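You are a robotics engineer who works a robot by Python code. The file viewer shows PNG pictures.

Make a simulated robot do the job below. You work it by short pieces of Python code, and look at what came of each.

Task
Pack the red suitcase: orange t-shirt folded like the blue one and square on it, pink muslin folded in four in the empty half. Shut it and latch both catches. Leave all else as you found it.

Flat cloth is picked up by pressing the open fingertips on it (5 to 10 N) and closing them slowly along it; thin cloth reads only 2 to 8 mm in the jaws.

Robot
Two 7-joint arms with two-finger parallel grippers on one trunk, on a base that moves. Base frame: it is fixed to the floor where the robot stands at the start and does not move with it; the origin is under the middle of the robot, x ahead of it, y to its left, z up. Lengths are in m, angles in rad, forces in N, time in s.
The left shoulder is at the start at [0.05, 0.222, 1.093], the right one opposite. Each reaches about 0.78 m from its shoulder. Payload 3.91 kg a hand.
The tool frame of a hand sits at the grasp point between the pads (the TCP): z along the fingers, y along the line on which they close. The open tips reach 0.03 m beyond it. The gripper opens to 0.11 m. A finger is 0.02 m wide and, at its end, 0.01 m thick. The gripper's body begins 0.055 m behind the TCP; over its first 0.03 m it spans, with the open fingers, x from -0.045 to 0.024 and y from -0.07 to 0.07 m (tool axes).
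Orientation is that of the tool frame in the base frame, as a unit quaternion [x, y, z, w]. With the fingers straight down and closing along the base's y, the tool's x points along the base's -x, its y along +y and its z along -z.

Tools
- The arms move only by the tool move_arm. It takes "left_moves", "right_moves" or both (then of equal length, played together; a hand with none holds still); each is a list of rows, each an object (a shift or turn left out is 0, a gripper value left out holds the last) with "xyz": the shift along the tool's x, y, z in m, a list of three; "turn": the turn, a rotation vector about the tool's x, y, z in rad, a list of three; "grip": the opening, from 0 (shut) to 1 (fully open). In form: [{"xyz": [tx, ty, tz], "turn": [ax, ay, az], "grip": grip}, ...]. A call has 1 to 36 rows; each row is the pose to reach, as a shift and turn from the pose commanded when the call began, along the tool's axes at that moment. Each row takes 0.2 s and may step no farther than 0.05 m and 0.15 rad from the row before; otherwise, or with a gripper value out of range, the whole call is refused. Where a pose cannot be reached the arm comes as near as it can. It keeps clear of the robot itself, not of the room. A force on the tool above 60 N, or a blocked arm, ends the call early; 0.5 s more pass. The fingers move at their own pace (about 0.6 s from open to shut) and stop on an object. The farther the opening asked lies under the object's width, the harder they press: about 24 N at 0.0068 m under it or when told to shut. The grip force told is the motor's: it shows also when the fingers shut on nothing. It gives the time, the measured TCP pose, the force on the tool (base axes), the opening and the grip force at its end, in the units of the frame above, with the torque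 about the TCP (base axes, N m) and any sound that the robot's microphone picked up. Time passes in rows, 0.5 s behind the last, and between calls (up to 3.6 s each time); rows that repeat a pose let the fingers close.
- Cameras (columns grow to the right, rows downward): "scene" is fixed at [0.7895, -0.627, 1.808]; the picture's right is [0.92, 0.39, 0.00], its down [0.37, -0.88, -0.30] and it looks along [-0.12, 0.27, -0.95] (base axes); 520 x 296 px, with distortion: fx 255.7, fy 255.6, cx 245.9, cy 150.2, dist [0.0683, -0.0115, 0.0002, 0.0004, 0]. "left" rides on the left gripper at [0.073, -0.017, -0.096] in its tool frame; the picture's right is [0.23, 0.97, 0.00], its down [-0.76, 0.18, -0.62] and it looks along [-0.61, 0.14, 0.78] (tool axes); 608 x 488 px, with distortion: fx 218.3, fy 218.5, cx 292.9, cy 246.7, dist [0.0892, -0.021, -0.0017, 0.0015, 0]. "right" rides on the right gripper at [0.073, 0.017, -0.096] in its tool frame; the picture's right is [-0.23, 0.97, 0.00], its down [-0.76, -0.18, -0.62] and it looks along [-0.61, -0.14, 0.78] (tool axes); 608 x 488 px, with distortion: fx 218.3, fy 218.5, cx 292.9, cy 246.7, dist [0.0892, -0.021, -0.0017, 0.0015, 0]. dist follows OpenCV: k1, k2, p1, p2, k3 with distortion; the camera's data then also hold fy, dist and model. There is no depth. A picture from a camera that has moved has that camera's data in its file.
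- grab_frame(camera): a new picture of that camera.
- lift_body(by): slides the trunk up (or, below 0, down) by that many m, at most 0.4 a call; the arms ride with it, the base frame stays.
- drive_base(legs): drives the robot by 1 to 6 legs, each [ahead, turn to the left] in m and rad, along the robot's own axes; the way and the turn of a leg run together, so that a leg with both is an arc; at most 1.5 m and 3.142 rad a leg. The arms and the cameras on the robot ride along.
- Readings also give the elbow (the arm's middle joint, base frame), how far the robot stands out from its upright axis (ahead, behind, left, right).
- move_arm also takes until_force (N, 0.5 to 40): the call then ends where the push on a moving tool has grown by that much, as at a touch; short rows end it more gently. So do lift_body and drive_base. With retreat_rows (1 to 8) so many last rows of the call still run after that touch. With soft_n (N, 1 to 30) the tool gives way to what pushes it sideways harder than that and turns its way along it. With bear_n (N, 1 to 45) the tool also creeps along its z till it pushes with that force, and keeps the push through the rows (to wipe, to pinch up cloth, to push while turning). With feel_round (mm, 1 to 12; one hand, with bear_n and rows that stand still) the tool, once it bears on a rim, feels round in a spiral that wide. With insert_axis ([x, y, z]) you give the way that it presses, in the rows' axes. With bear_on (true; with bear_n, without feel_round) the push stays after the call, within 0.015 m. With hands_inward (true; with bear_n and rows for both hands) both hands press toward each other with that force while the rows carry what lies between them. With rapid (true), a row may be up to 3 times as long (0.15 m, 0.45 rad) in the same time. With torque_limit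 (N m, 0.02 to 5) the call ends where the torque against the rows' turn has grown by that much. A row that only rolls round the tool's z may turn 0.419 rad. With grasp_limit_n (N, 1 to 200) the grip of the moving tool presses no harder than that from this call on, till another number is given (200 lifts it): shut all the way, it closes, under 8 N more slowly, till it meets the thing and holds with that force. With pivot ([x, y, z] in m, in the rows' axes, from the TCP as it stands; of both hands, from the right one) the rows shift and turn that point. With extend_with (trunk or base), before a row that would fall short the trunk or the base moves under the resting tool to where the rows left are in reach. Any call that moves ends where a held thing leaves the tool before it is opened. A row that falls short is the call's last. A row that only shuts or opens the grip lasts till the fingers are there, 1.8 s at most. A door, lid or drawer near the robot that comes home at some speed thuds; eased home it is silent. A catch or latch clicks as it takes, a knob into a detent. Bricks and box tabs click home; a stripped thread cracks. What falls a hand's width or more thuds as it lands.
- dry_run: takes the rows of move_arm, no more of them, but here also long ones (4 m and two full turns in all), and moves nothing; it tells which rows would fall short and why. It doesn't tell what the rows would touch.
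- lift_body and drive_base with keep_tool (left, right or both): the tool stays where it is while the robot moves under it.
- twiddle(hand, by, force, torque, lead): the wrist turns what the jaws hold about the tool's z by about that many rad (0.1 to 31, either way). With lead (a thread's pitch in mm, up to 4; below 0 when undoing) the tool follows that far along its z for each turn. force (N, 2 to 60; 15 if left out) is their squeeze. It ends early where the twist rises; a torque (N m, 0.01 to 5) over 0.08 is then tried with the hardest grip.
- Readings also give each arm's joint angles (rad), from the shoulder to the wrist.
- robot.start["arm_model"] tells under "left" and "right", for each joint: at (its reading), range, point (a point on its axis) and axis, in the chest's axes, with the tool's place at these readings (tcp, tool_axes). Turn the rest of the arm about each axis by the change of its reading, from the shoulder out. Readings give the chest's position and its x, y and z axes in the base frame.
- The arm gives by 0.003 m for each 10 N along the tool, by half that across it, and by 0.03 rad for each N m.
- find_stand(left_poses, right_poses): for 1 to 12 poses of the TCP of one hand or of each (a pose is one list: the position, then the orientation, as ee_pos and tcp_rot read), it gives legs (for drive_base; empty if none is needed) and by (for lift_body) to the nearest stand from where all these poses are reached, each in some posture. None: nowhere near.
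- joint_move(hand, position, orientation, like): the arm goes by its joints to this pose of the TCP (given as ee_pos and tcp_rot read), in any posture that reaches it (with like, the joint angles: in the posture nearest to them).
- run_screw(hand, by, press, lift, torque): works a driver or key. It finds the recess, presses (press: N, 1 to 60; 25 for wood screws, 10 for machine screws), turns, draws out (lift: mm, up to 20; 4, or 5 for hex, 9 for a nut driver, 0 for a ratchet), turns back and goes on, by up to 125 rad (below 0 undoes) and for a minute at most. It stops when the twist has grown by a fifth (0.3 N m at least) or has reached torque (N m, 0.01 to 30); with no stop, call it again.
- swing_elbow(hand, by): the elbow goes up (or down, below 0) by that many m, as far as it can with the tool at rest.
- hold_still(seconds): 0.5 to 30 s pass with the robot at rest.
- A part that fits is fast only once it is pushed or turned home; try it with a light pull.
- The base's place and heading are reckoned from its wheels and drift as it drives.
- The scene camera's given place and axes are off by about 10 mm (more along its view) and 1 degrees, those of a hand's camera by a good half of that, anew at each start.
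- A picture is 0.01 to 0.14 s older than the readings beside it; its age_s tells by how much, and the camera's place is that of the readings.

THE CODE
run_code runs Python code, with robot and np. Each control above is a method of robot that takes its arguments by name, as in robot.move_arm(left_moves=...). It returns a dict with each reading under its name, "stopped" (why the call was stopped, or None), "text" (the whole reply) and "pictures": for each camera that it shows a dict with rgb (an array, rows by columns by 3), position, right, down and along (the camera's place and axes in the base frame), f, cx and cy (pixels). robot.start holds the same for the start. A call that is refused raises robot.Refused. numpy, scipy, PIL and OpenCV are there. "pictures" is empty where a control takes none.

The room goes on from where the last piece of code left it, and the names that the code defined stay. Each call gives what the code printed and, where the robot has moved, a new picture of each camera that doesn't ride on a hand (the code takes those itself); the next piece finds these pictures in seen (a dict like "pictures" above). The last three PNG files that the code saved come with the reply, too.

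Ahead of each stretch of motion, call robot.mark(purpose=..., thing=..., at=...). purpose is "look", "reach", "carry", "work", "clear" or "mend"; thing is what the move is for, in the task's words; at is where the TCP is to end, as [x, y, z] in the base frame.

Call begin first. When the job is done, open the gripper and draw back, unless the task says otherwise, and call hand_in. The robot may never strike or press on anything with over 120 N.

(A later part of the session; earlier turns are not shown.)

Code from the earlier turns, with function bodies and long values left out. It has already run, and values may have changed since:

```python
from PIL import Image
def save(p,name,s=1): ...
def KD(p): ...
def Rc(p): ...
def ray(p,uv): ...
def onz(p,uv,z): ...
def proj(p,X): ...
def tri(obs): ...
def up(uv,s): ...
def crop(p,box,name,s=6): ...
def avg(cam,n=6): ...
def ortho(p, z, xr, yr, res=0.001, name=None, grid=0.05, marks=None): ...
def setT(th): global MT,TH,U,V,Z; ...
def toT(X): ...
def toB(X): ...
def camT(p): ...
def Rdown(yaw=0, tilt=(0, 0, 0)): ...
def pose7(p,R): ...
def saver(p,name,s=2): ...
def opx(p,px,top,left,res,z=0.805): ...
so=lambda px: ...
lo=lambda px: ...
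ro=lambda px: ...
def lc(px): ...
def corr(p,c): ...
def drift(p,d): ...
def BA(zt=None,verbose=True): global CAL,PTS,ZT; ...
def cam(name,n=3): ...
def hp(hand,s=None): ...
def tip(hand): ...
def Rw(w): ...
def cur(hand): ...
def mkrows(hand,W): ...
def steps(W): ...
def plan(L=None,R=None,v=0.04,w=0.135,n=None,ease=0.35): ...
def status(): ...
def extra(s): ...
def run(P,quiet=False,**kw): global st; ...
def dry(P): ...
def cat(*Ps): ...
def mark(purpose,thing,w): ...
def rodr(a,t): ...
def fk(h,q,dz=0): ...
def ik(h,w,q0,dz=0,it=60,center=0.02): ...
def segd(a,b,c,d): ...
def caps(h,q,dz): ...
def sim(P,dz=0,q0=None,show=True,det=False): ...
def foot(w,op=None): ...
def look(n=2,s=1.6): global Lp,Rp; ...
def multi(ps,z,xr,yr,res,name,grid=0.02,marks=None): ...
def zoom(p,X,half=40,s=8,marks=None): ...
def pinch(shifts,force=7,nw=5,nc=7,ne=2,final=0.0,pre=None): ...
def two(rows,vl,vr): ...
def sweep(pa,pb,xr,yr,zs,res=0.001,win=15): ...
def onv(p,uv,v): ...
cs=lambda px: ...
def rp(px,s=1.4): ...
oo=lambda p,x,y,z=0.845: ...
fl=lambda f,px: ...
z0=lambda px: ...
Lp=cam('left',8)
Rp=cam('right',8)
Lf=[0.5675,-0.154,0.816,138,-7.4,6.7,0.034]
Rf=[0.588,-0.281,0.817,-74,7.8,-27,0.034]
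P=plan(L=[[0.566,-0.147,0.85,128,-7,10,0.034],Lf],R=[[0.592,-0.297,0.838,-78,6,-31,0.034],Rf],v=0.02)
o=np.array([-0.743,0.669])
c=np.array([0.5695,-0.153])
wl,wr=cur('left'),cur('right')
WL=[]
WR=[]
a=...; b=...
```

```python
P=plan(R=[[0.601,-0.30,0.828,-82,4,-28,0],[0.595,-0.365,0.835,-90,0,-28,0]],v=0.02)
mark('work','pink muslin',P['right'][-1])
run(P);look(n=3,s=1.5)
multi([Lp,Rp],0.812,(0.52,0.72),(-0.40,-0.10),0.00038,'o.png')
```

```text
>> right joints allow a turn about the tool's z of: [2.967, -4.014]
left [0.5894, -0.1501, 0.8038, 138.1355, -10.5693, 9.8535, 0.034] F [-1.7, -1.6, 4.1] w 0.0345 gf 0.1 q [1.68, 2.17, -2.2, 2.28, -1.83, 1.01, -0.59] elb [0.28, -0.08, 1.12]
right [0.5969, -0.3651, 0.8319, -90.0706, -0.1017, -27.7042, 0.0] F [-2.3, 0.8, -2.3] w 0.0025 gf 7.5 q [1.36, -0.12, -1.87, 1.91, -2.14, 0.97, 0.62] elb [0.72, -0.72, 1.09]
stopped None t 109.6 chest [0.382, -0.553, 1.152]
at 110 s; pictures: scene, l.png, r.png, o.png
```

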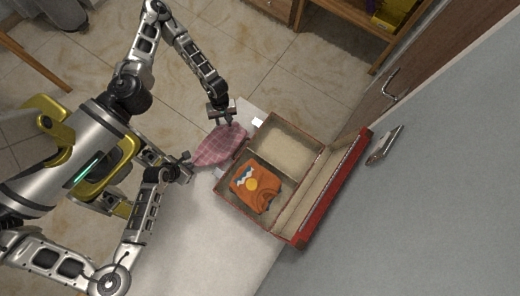

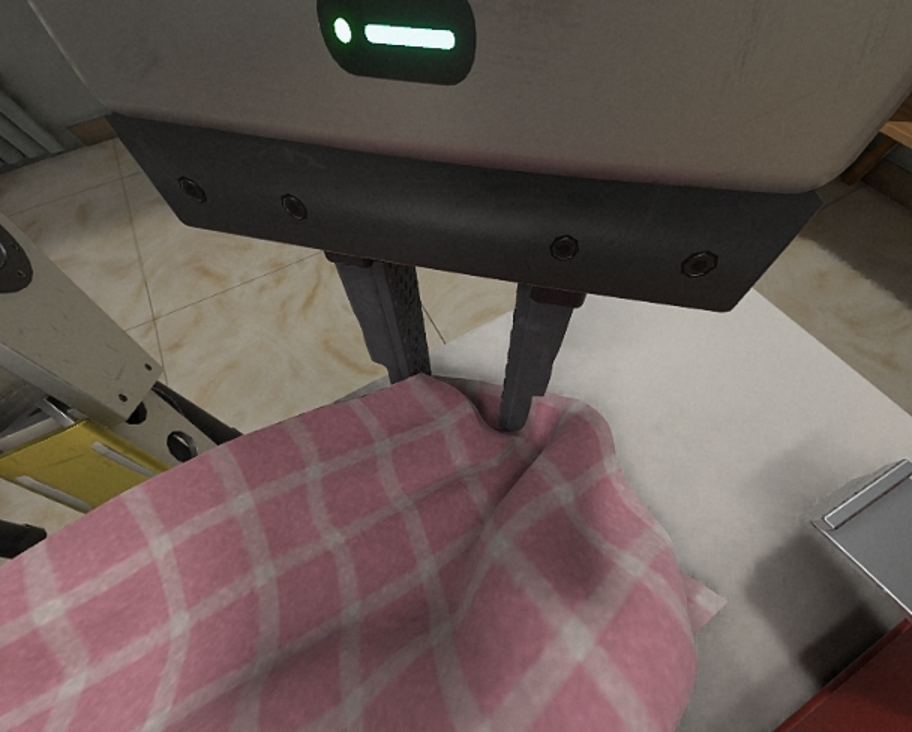

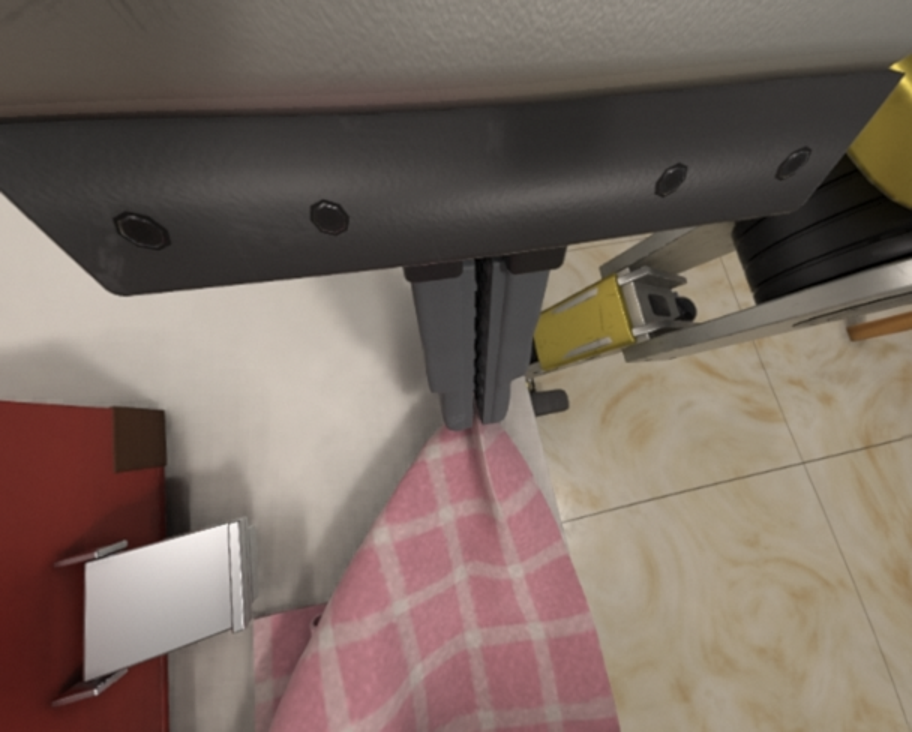

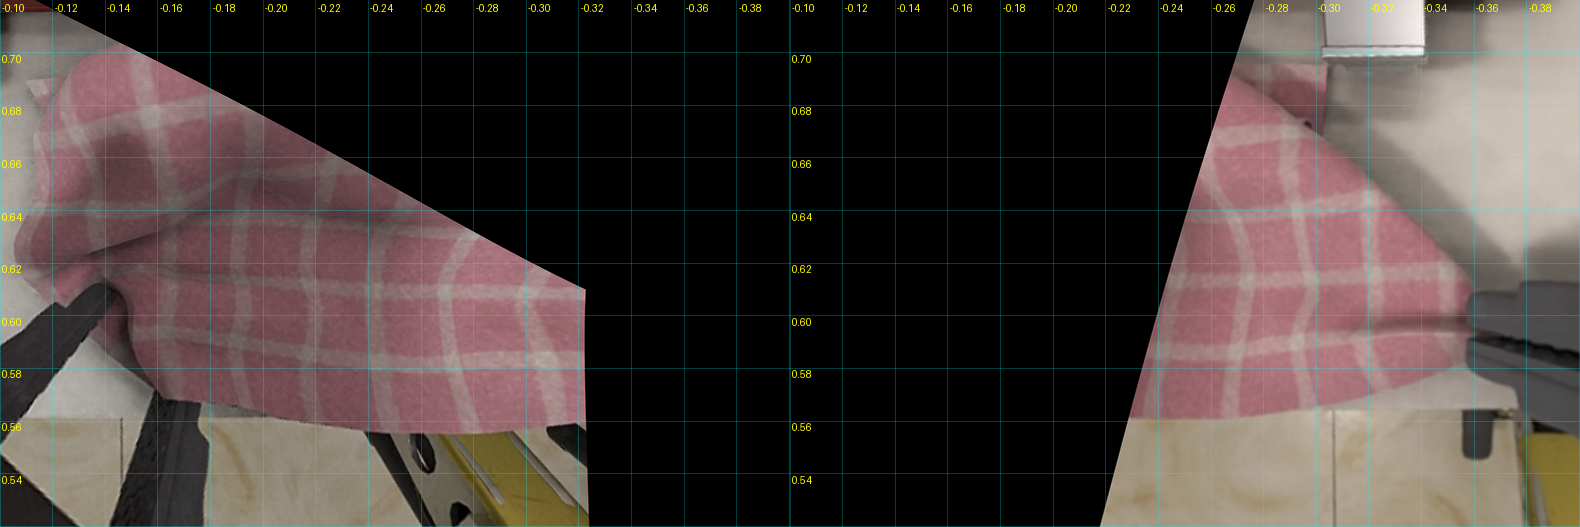

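```python
run(plan(R=[[0.597,-0.40,0.826,-90,0,-28,0]],v=0.015));look(n=3,s=1.5)
multi([Lp,Rp],0.808,(0.52,0.72),(-0.42,-0.10),0.00038,'o.png')
```

```text
>> right joints allow a turn about the tool's z of: [3.142, -2.443]
left [0.5895, -0.1505, 0.804, 138.1355, -10.6518, 9.9916, 0.034] F [-1.2, -2.5, 4.0] w 0.0345 gf 0.0 q [1.68, 2.17, -2.2, 2.28, -1.83, 1.0, -0.59] elb [0.28, -0.07, 1.12]
right [0.5966, -0.3996, 0.8266, -90.0706, -0.173, -27.7917, 0.0] F [-0.2, 1.6, -2.1] w 0.0025 gf 7.9 q [1.37, -0.02, -1.92, 2.02, -2.2, 0.95, 0.65] elb [0.72, -0.75, 1.09]
stopped None t 110.9 chest [0.382, -0.552, 1.154]
at 111 s; pictures: scene, l.png, r.png, o.png
```

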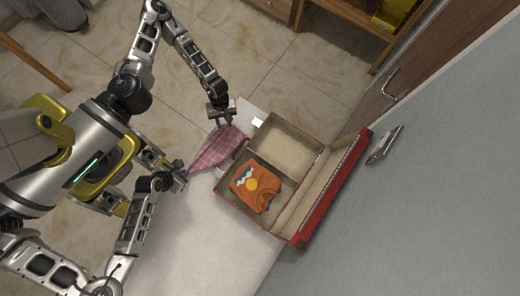

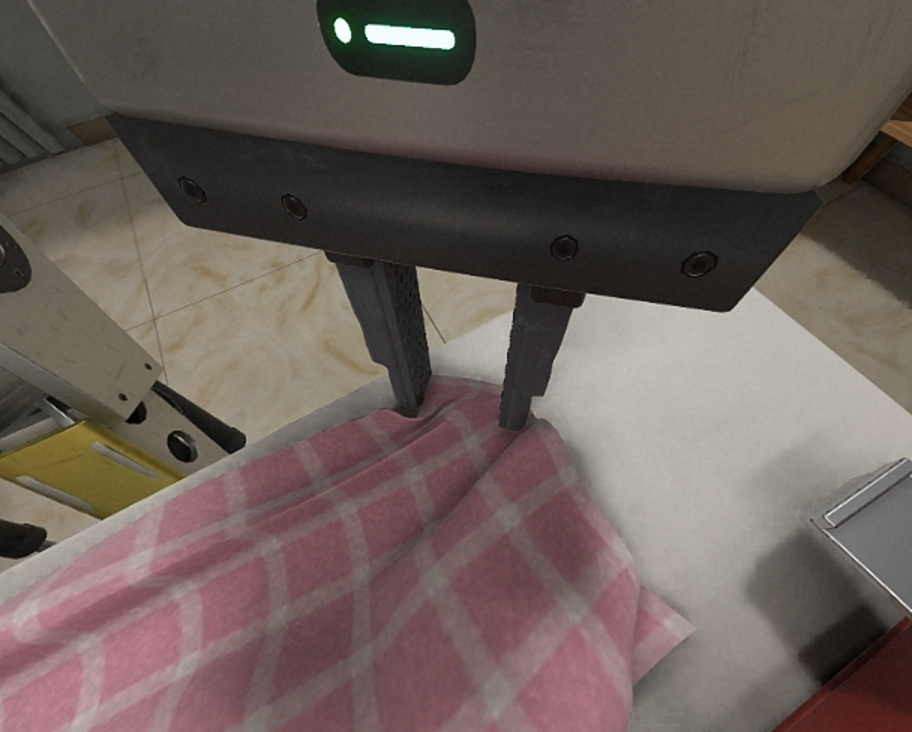

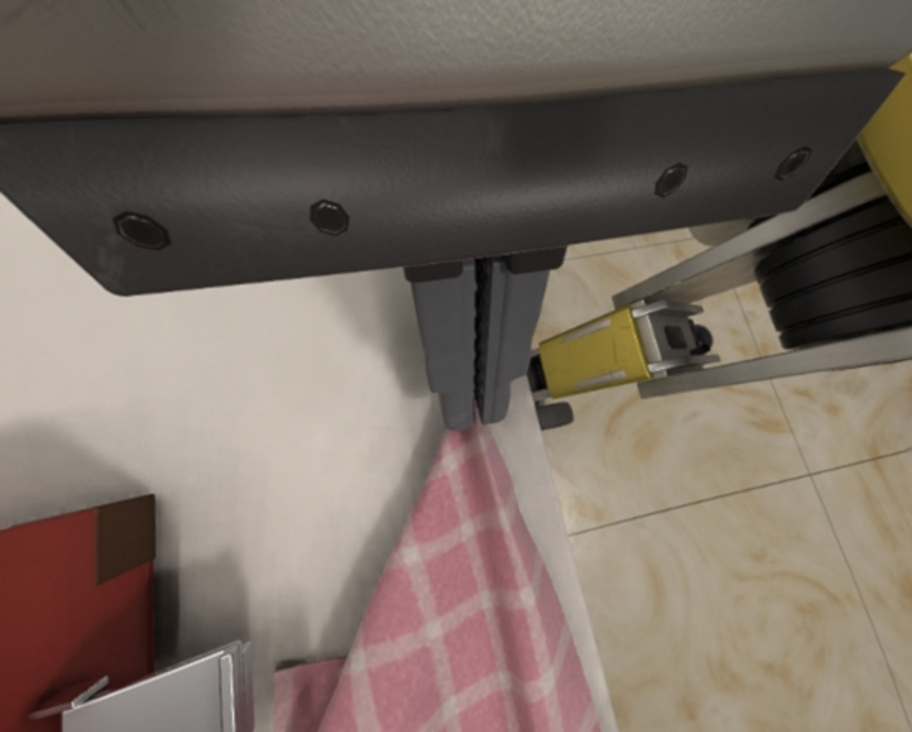

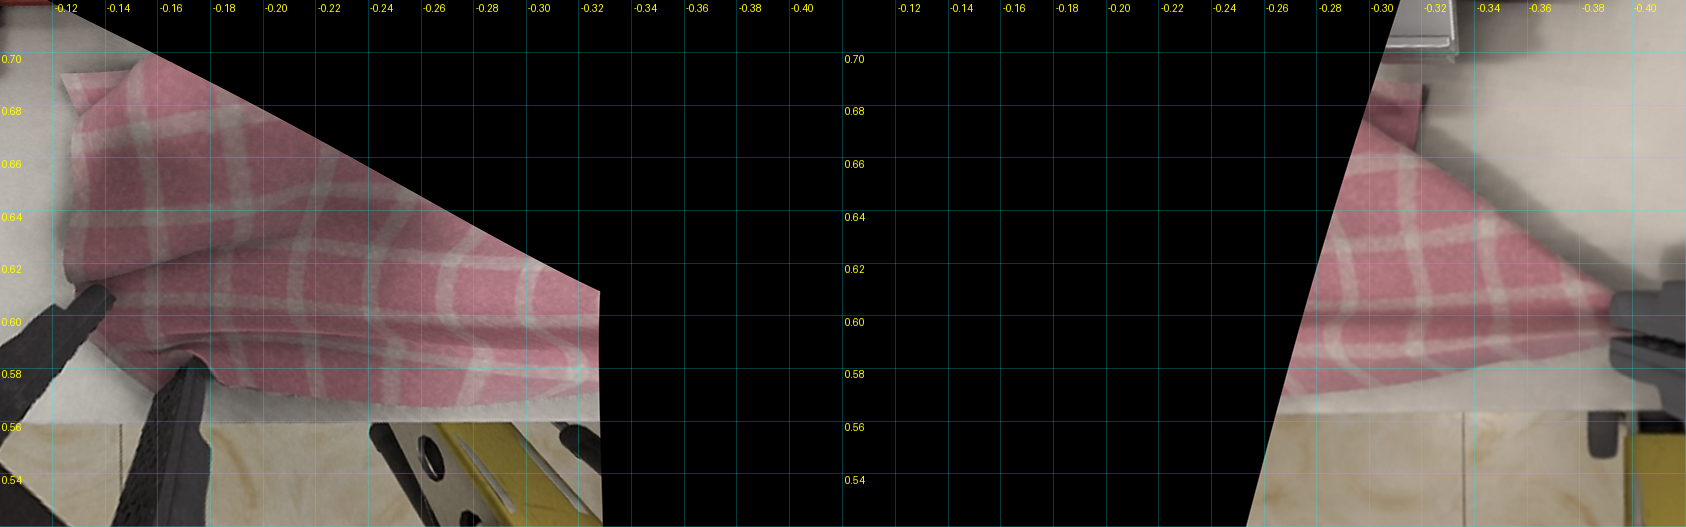

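```python
mark('work','pink muslin',cur('left'))
pinch({'left':(0.0,-0.004)},nw=2,nc=8,force=7);look(n=2,s=1.4)
```

```text
>> left joints allow a turn about the tool's z of: [2.443, -3.665]
left [0.5902, -0.1536, 0.8037, 137.9793, -10.8923, 9.9535, 0.0] F [0.2, 1.6, 8.4] w 0.0053 gf 24.3 q [1.68, 2.17, -2.21, 2.28, -1.84, 0.99, -0.58] elb [0.28, -0.07, 1.12]
right [0.5965, -0.3999, 0.8265, -90.0706, -0.1017, -27.7042, 0.0] F [-0.2, 0.4, -1.9] w 0.0025 gf 7.5 q [1.37, -0.02, -1.92, 2.02, -2.2, 0.96, 0.65] elb [0.72, -0.75, 1.09]
stopped None t 115.3 chest [0.382, -0.553, 1.154]
at 115 s; pictures: scene, l.png, r.png
```

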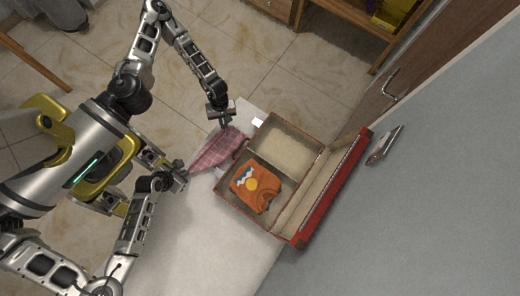

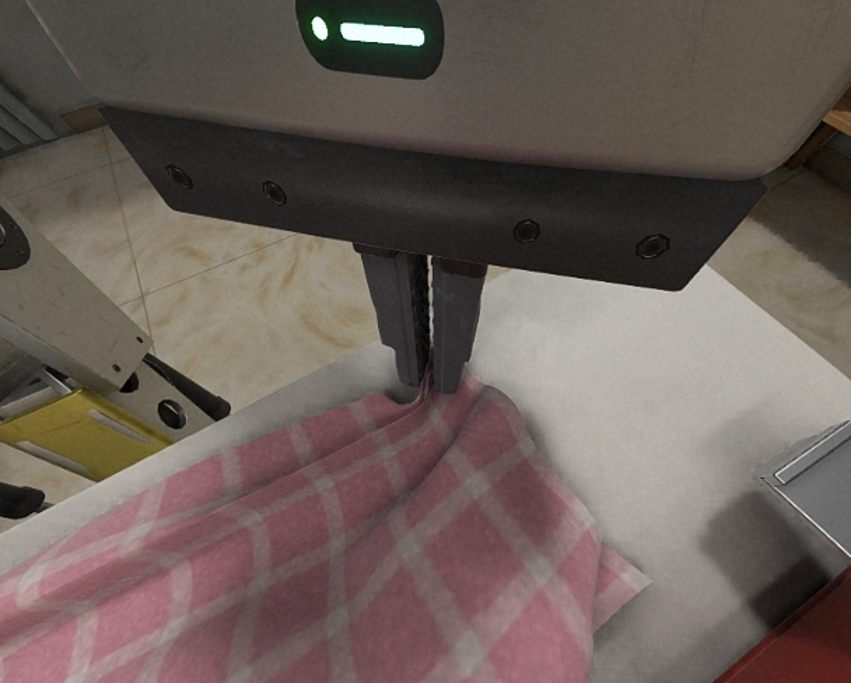

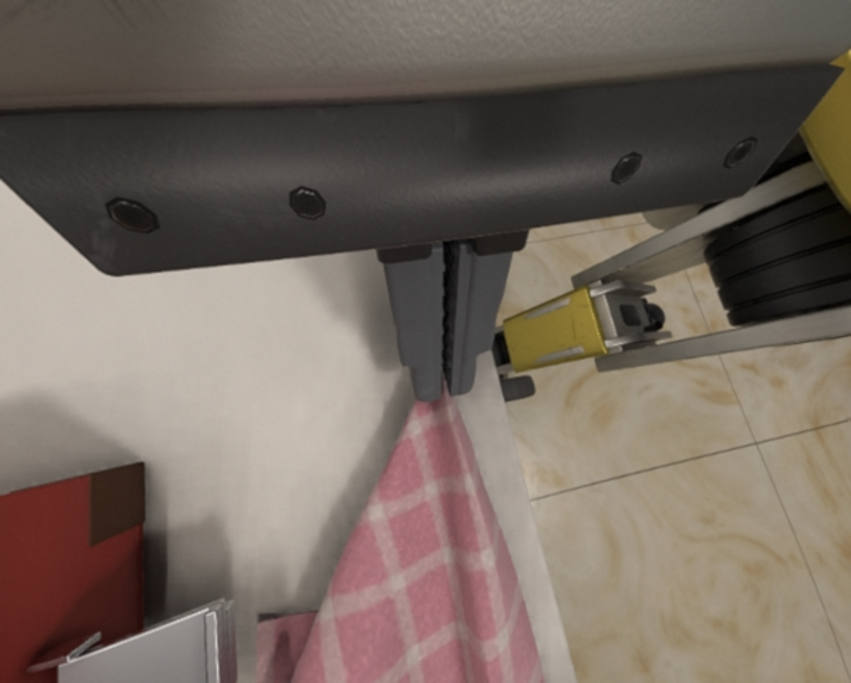

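```python
P=plan(L=[[0.605,-0.175,0.92,112,-3,14,0],[0.635,-0.27,1.07,97,3,15,0],[0.70,-0.42,1.11,93,0,15,0],[0.83,-0.474,1.09,91,-5,15,0]],
       R=[[0.607,-0.413,0.925,-90,0,-26,0],[0.635,-0.507,1.07,-90,3,-22,0],[0.70,-0.657,1.11,-90,0,-18,0],[0.83,-0.711,1.09,-90,-5,-15,0]],v=0.03)
d=np.linalg.norm(P['left'][:,:3]-P['right'][:,:3],axis=1);print(d.min(),d.max())
sim(P)
r_=robot.dry_run(**{h+'_moves':mkrows(h,W) for h,W in P.items()});print(r_['text'])
if 'fall short' not in r_['text']:
    mark('carry','pink muslin',P['left'][-1])
    run(P);look(n=2,s=1.4)
```

```text
0.23553452106739578 0.24661395182163687
N 23 {'left': (0.0, 0), 'right': (0.0, 0)} gap 0.105 22 {'left': [1.85, 0.63, -1.44, 1.71, -1.27, 1.55, -0.41], 'right': [1.87, 0.82, -1.48, 1.74, -1.23, 1.57, -0.61]}
every row is in reach
>> left joints allow a turn about the tool's z of: [2.618, -3.84]
>> right joints allow a turn about the tool's z of: [3.665, -2.443]
left [0.8306, -0.4738, 1.087, 91.1112, -4.849, 15.022, 0.0] F [1.3, -1.8, 0.0] w 0.0028 gf 24.4 q [1.87, 0.64, -1.48, 1.71, -1.26, 1.52, -0.42] elb [0.68, -0.17, 1.23]
right [0.8308, -0.711, 1.0892, -89.6296, -4.585, -15.0748, 0.0] F [-2.1, -0.5, -1.1] w 0.0025 gf 7.0 q [1.71, 0.8, -1.26, 1.73, -1.32, 1.69, -0.59] elb [0.65, -0.98, 1.19]
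stopped None t 120.5 chest [0.382, -0.552, 1.153]
at 122 s; pictures: scene, l.png, r.png
```

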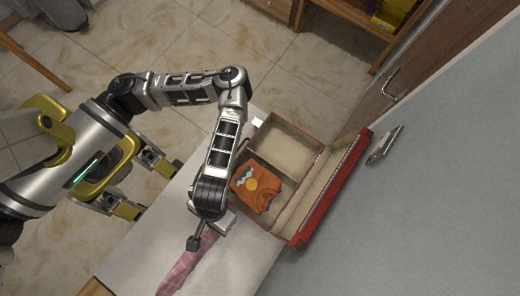

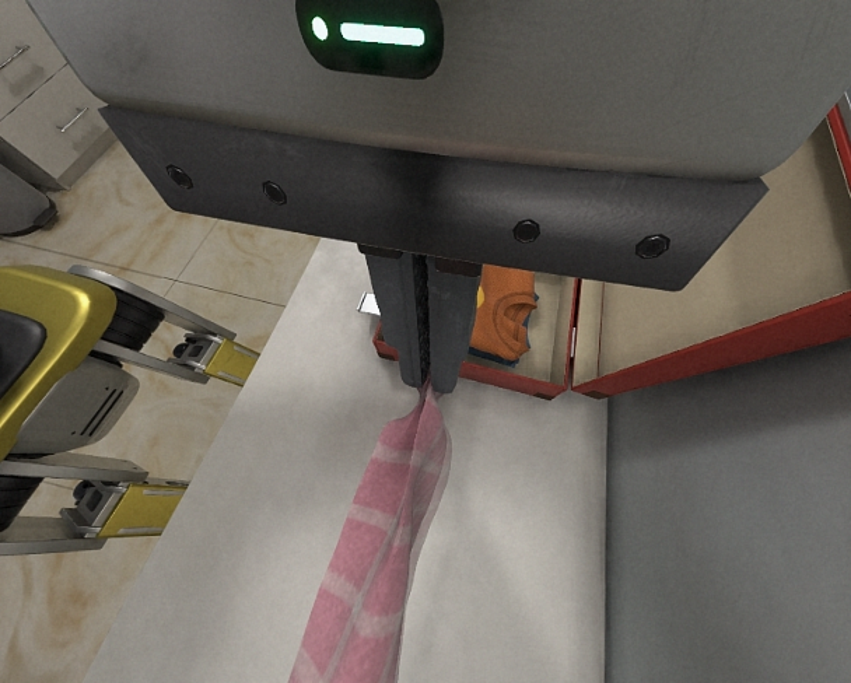

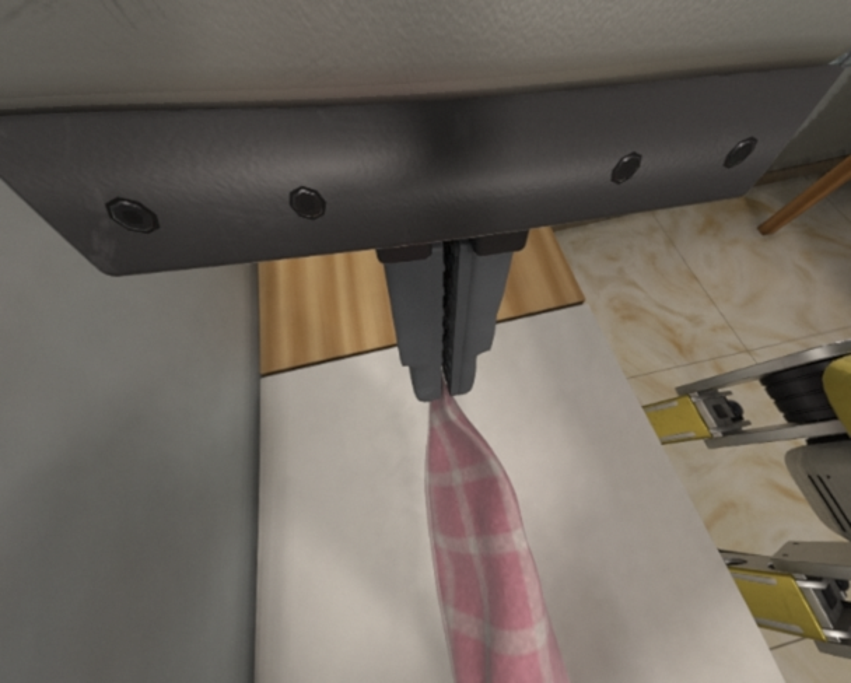

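```python
def both(rows,vl=-0.474,vr=-0.711):
    return dict(L=[[u,vl,z,91,lu,15,0] for u,z,lu in rows],R=[[u,vr,z,-90,lu,-15,0] for u,z,lu in rows])
P=plan(**both([(0.70,1.085,6),(0.632,1.062,12),(0.645,1.035,12),(0.70,0.995,12),(0.765,0.94,12),(0.83,0.882,10)]),v=0.025)
sim(P)
r_=robot.dry_run(**{h+'_moves':mkrows(h,W) for h,W in P.items()});print(r_['text'])
if 'fall short' not in r_['text']:
    mark('work','pink muslin',P['left'][-1])
    run(P);look(n=2,s=1.3);Sp=cam('scene',3)
    multi([Lp,Rp,Sp],0.803,(0.56,0.92),(-0.78,-0.42),0.00062,'o.png')
```

```text
N 21 {'left': (0.0, 9), 'right': (0.0, 0)} gap 0.104 8 {'left': [1.51, 0.57, -1.68, 1.55, -1.32, 1.31, -0.62], 'right': [1.48, 0.74, -1.65, 1.57, -1.32, 1.37, -0.8]}
every row is in reach
>> left joints allow a turn about the tool's z of: [2.269, -4.014]
>> right joints allow a turn about the tool's z of: [3.84, -2.094]
left [0.8298, -0.4743, 0.8823, 90.9116, 10.0158, 15.0828, 0.0] F [1.8, -2.2, -0.7] w 0.0028 gf 24.2 q [1.48, 0.57, -1.64, 1.55, -1.34, 1.33, -0.61] elb [0.7, -0.19, 1.13]
right [0.8309, -0.7104, 0.8822, -90.2483, 9.8331, -15.0501, 0.0] F [-0.9, 0.4, -1.3] w 0.0025 gf 7.6 q [1.35, 0.74, -1.45, 1.57, -1.43, 1.47, -0.77] elb [0.66, -0.96, 1.1]
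stopped None t 127.9 chest [0.382, -0.552, 1.153]
at 128 s; pictures: scene, l.png, r.png, o.png
```

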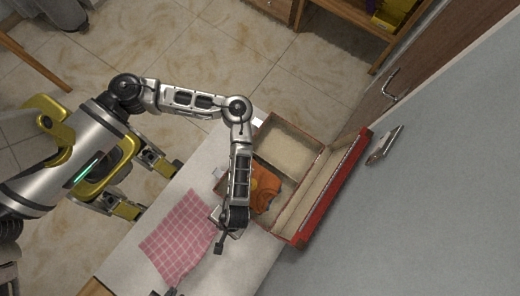

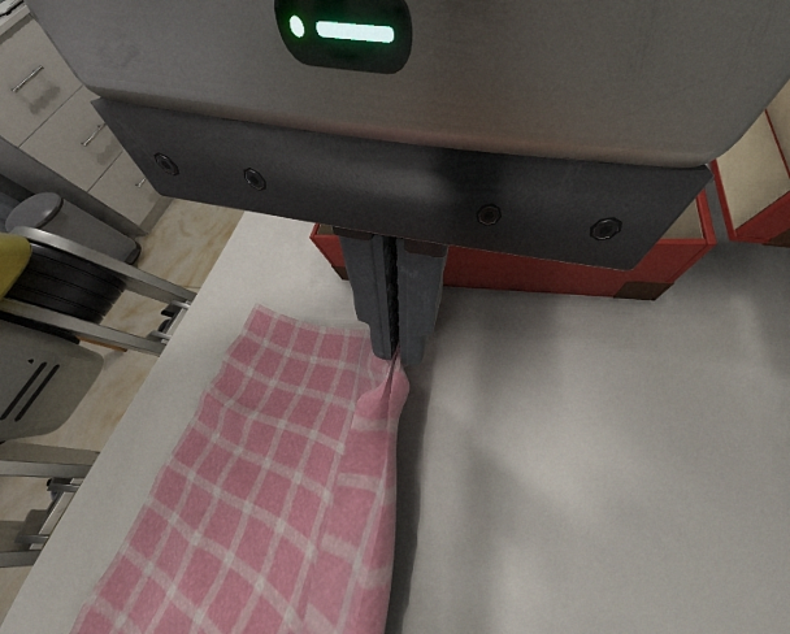

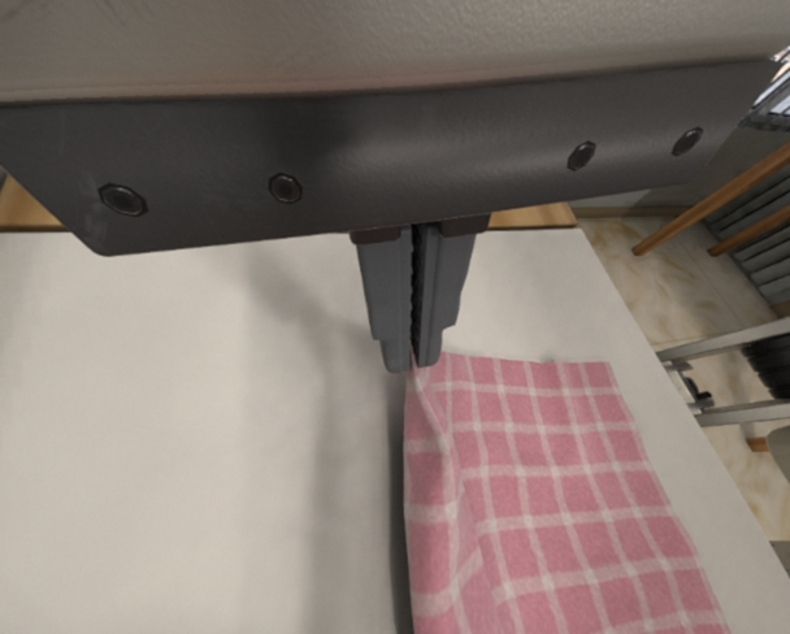

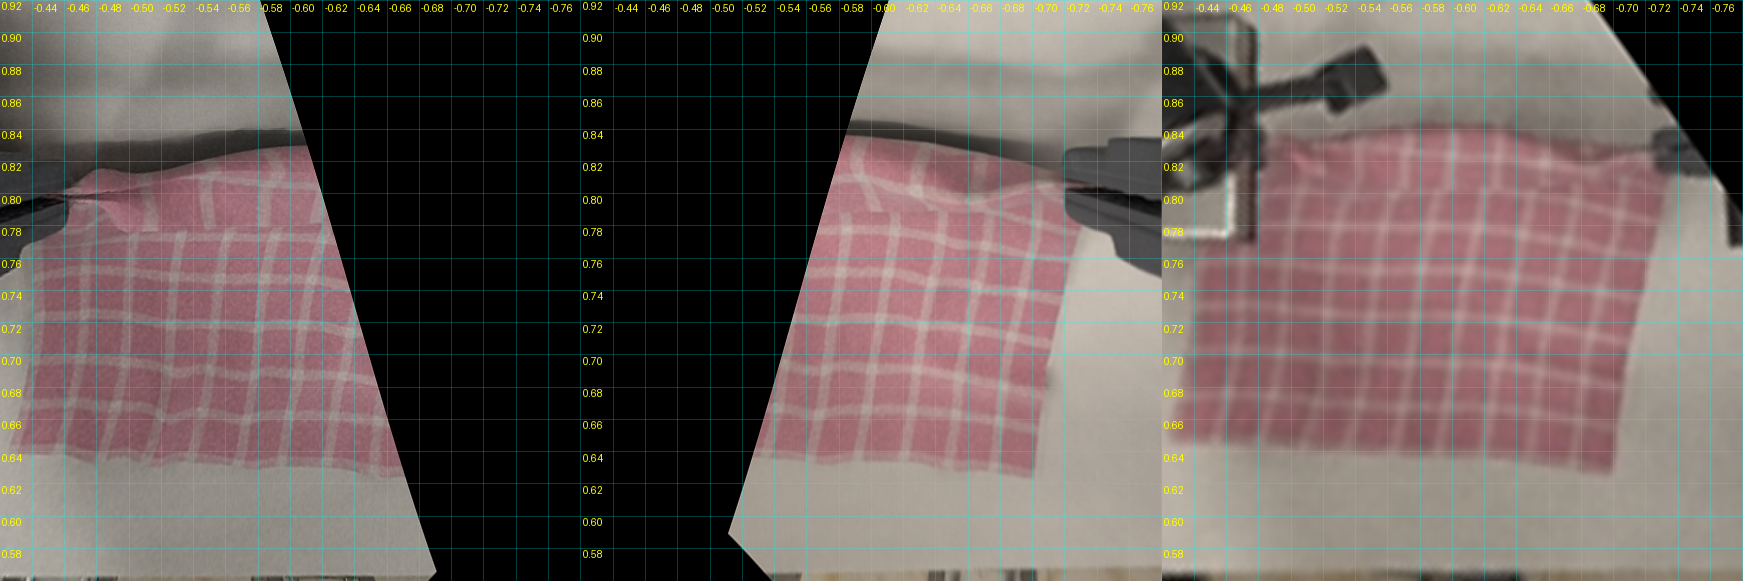

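```python
P=plan(L=[[0.868,-0.458,0.848,91,8,10,0],[0.895,-0.449,0.832,91,6,8,0]],R=[[0.869,-0.694,0.848,-90,8,-15,0],[0.898,-0.685,0.830,-90,6,-15,0]],v=0.02)
run(P);look(n=2,s=1.3);Sp=cam('scene',3)
multi([Lp,Rp,Sp],0.803,(0.58,0.94),(-0.76,-0.40),0.00062,'o.png')
```

```text
>> left joints allow a turn about the tool's z of: [2.094, -3.84]
>> right joints allow a turn about the tool's z of: [3.84, -1.92]
left [0.8946, -0.4502, 0.8317, 91.022, 6.221, 8.096, 0.0] F [-0.4, -0.9, -0.9] w 0.0028 gf 23.6 q [1.44, 0.43, -1.7, 1.22, -1.44, 1.33, -0.78] elb [0.71, -0.23, 1.11]
right [0.8985, -0.6847, 0.8302, -89.8831, 5.7783, -15.0179, 0.0] F [-3.3, 0.1, -0.3] w 0.0025 gf 7.3 q [1.29, 0.52, -1.48, 1.22, -1.51, 1.37, -0.93] elb [0.69, -0.91, 1.08]
stopped None t 129.8 chest [0.382, -0.552, 1.153]
at 130 s; pictures: scene, l.png, r.png, o.png
```

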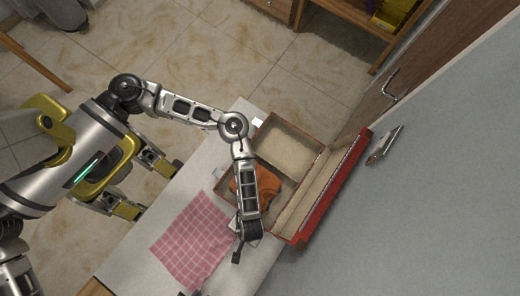

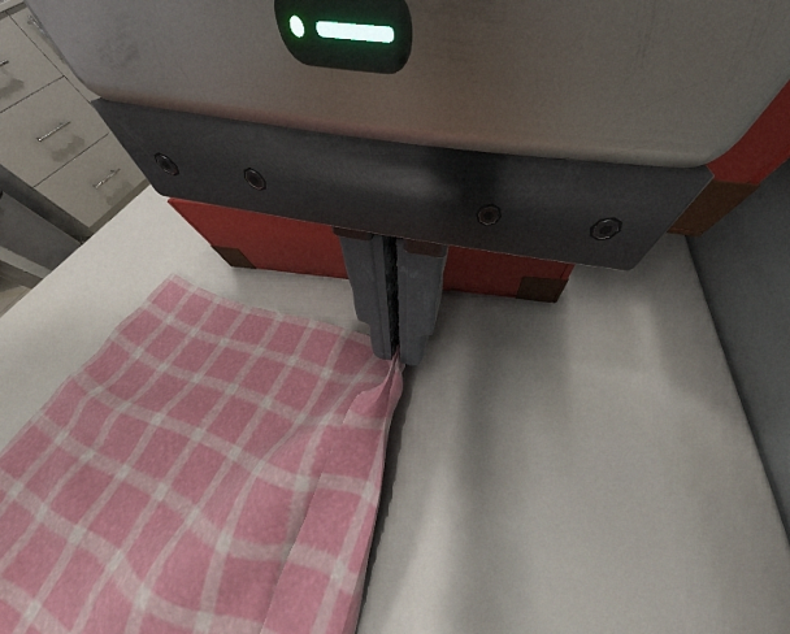

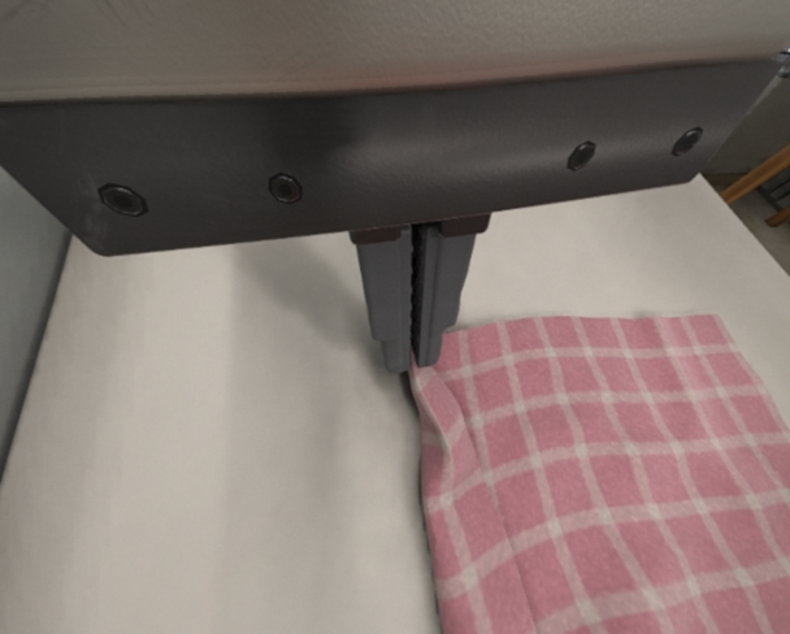

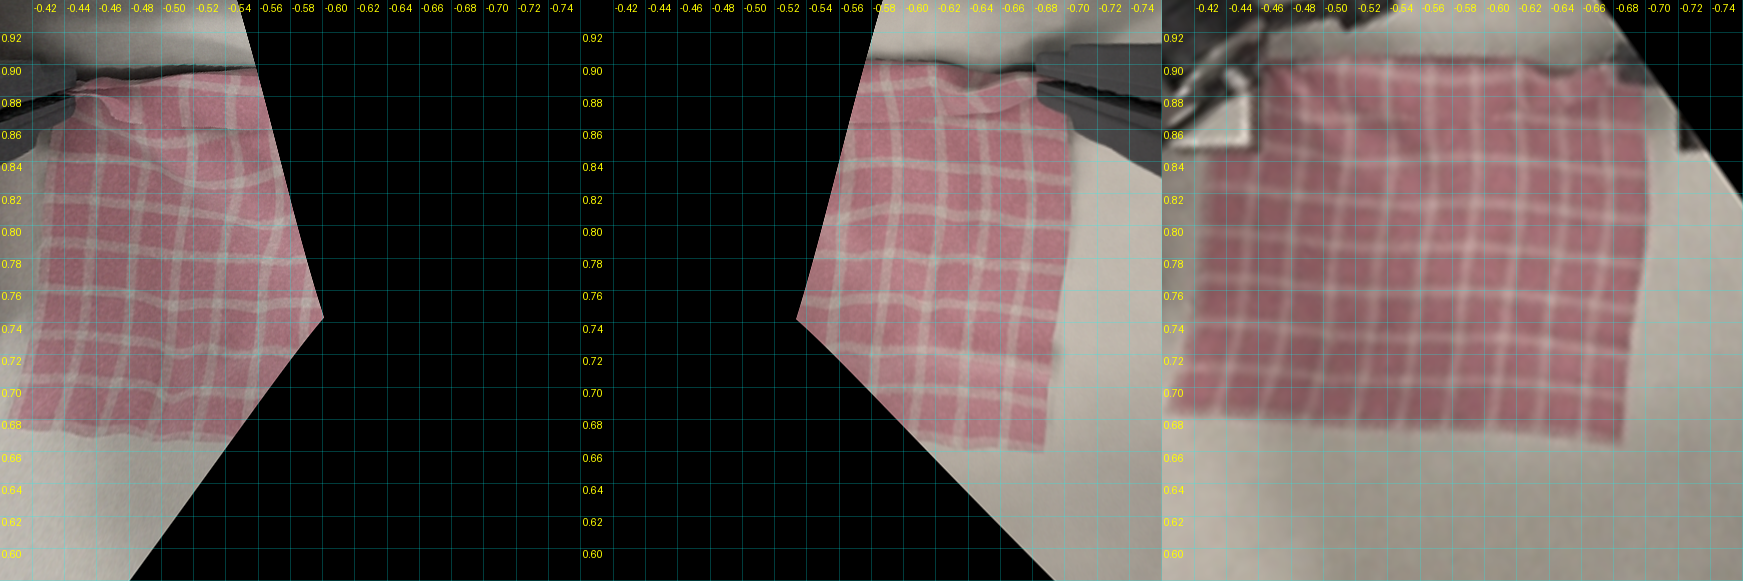

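```python
P=plan(L=[[0.86,-0.448,0.868,90,4,8,0],[0.81,-0.445,0.898,89,2,8,0],[0.755,-0.439,0.866,88,0,8,0],[0.716,-0.434,0.822,87,0,8,0]],
       R=[[0.857,-0.685,0.868,-91,4,-14,0],[0.80,-0.682,0.898,-92,2,-13,0],[0.742,-0.677,0.866,-93,0,-12,0],[0.701,-0.672,0.822,-93,0,-12,0]],v=0.022)
dry(P)
mark('work','pink muslin',P['left'][-1])
run(P);look(n=2,s=1.3);Sp=cam('scene',3)
multi([Lp,Rp,Sp],0.805,(0.60,0.88),(-0.74,-0.37),0.00062,'o.png')
```

```text
13 rows: every row is in reach
>> left joints allow a turn about the tool's z of: [2.793, -3.316]
>> right joints allow a turn about the tool's z of: [3.316, -2.793]
left [0.7164, -0.4333, 0.8215, 87.2722, -0.2323, 8.2058, 0.0] F [-0.1, -1.0, 0.6] w 0.0028 gf 23.8 q [1.46, 0.8, -1.87, 2.16, -1.84, 1.16, -0.21] elb [0.65, -0.13, 1.12]
right [0.7011, -0.6723, 0.8222, -93.0286, -0.2434, -12.0112, 0.0] F [0.2, -1.0, -0.5] w 0.0025 gf 7.4 q [1.21, 0.88, -1.62, 2.21, -1.91, 1.25, -0.18] elb [0.62, -0.99, 1.08]
stopped None t 132.7 chest [0.382, -0.552, 1.152]
at 133 s; pictures: scene, l.png, r.png, o.png
```

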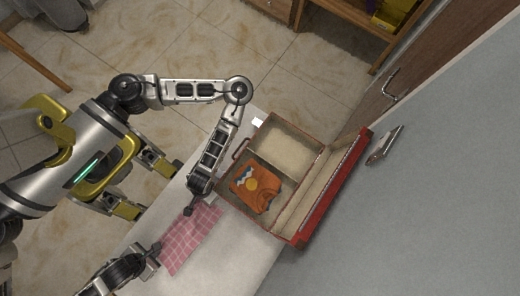

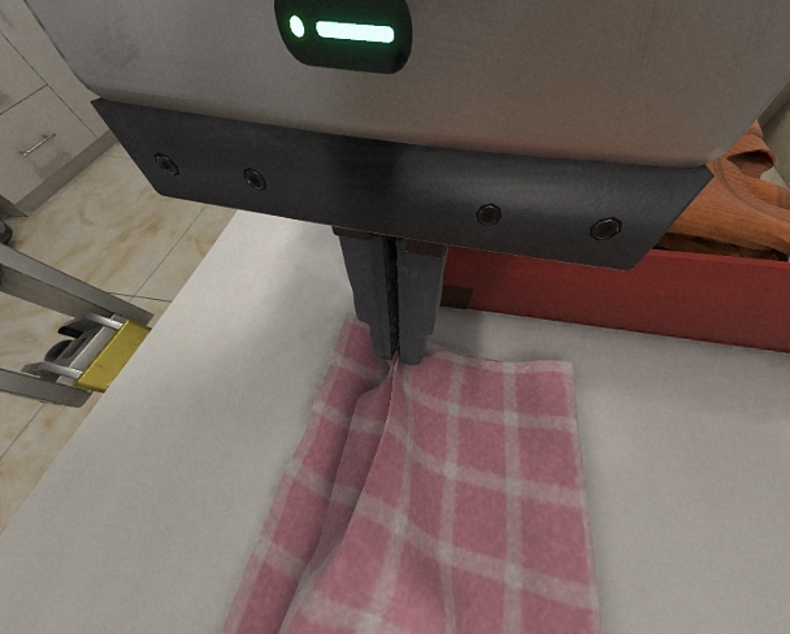

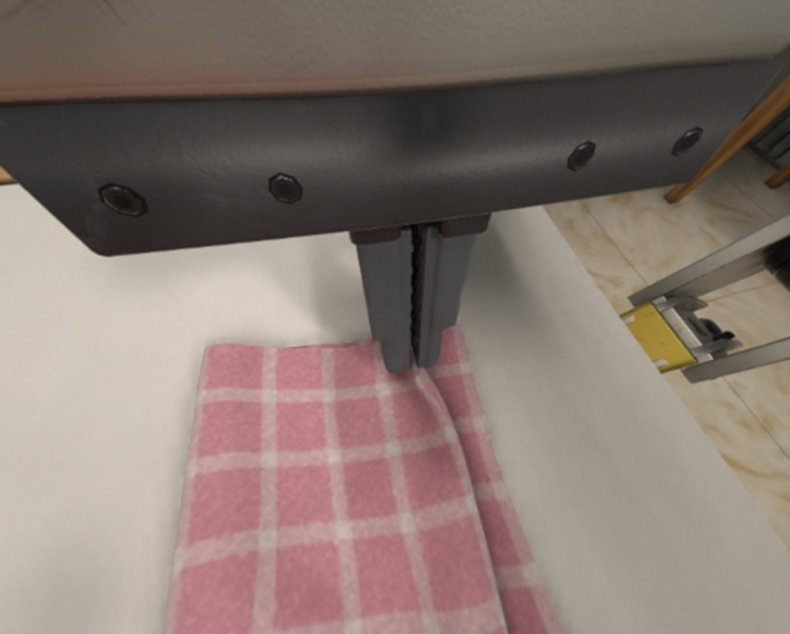

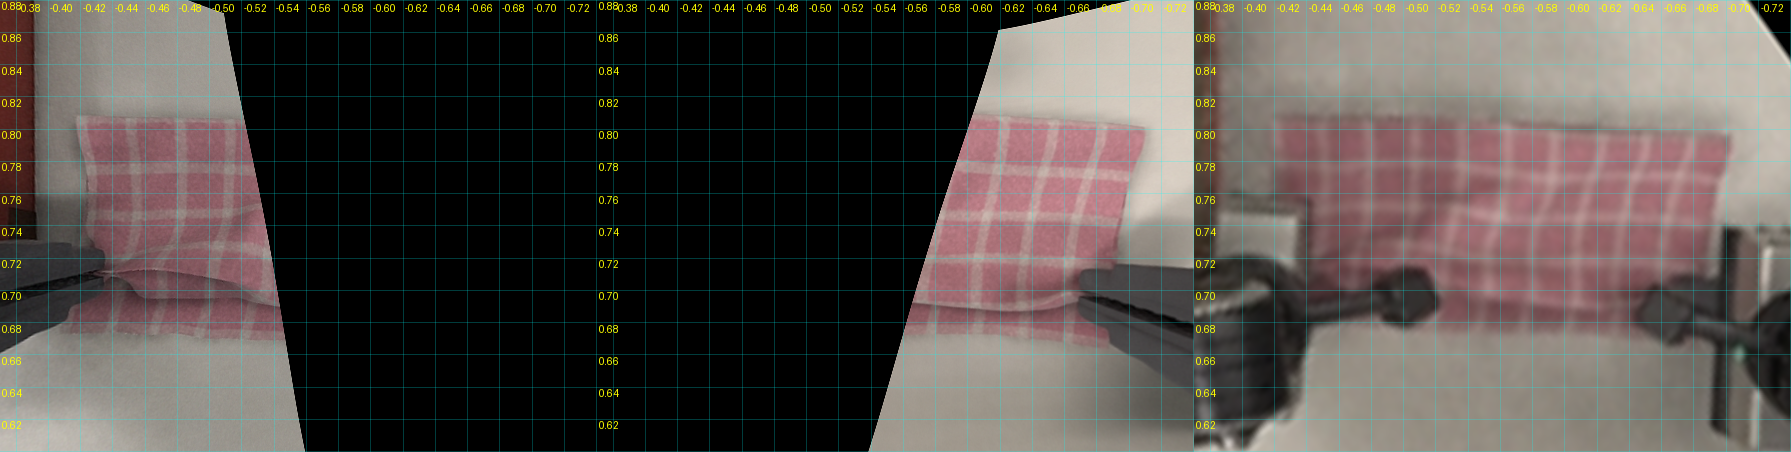

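```python
Lp=cam('left',6);Rp=cam('right',6)
a,fa=zoom(Lp,[0.70,-0.475,0.81],110,4);b,fb=zoom(Rp,[0.69,-0.63,0.81],110,4)
Image.fromarray(np.hstack([a[::-1,::-1],b[::-1,::-1]])).save('z.png');print(Lp['position'],Rp['position'])
```

```text
[ 0.732  -0.4904  0.9614] [ 0.7223 -0.6306  0.9575]
at 133 s; pictures: z.png
```

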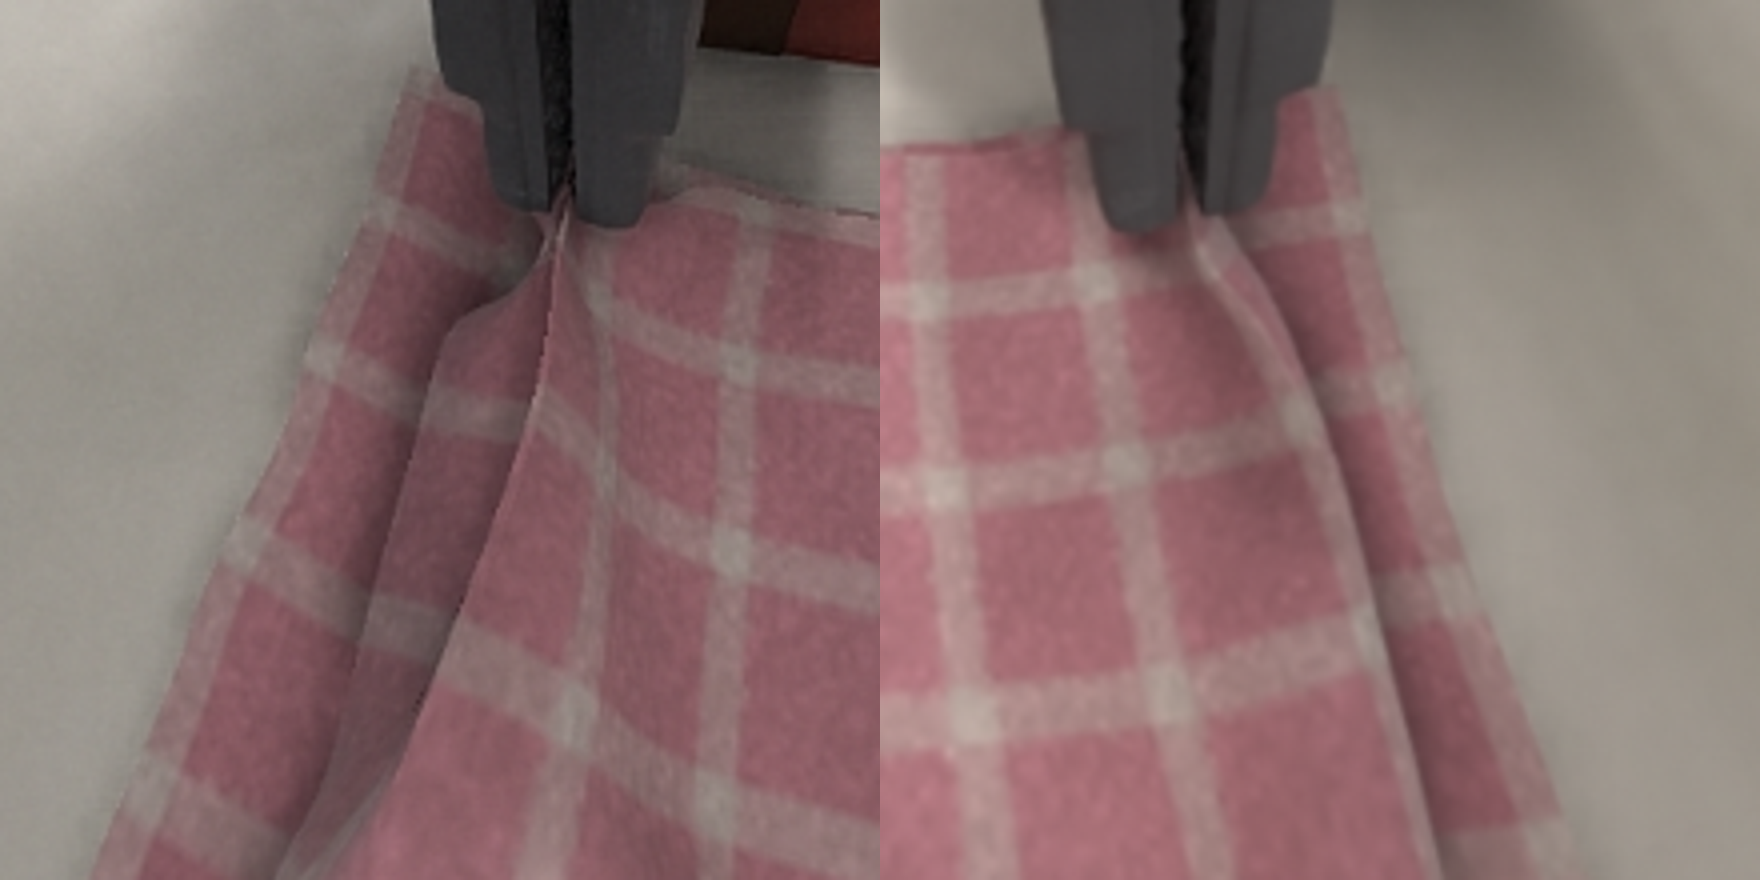

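```python
P=plan(L=[[0.711,-0.435,0.830,87,12,4,0],[0.707,-0.436,0.826,87,18,2,0],[0.713,-0.435,0.816,87,15,2,0]],
       R=[[0.693,-0.670,0.832,-93,24,-10,0],[0.688,-0.669,0.828,-93,42,-8,0],[0.696,-0.670,0.815,-93,42,-8,0]],v=0.012)
dry(P)
run(P);Lp=cam('left',4);Rp=cam('right',4)
a,fa=zoom(Lp,[0.70,-0.475,0.81],110,4);b,fb=zoom(Rp,[0.69,-0.63,0.81],110,4)
Image.fromarray(np.hstack([a[::-1,::-1],b[::-1,::-1]])).save('z.png');Sp=cam('scene',3)
multi([Lp,Rp,Sp],0.805,(0.60,0.88),(-0.74,-0.37),0.00062,'o.png')
```

```text
8 rows: every row is in reach
>> left joints allow a turn about the tool's z of: [2.618, -3.316]
>> right joints allow a turn about the tool's z of: [4.014, -2.443]
left [0.7124, -0.4347, 0.8165, 86.5071, 15.2537, 1.797, 0.0] F [1.8, -0.2, 0.5] w 0.0028 gf 23.7 q [1.45, 0.65, -1.85, 1.91, -1.52, 1.32, -0.39] elb [0.68, -0.17, 1.12]
right [0.6958, -0.6703, 0.8157, -93.0496, 42.2422, -7.9836, 0.0] F [-0.2, 1.9, -0.1] w 0.0025 gf 7.9 q [1.18, 0.56, -1.59, 1.5, -1.21, 1.66, -0.6] elb [0.67, -0.92, 1.05]
stopped None t 134.8 chest [0.382, -0.552, 1.152]
at 135 s; pictures: scene, z.png, o.png
```

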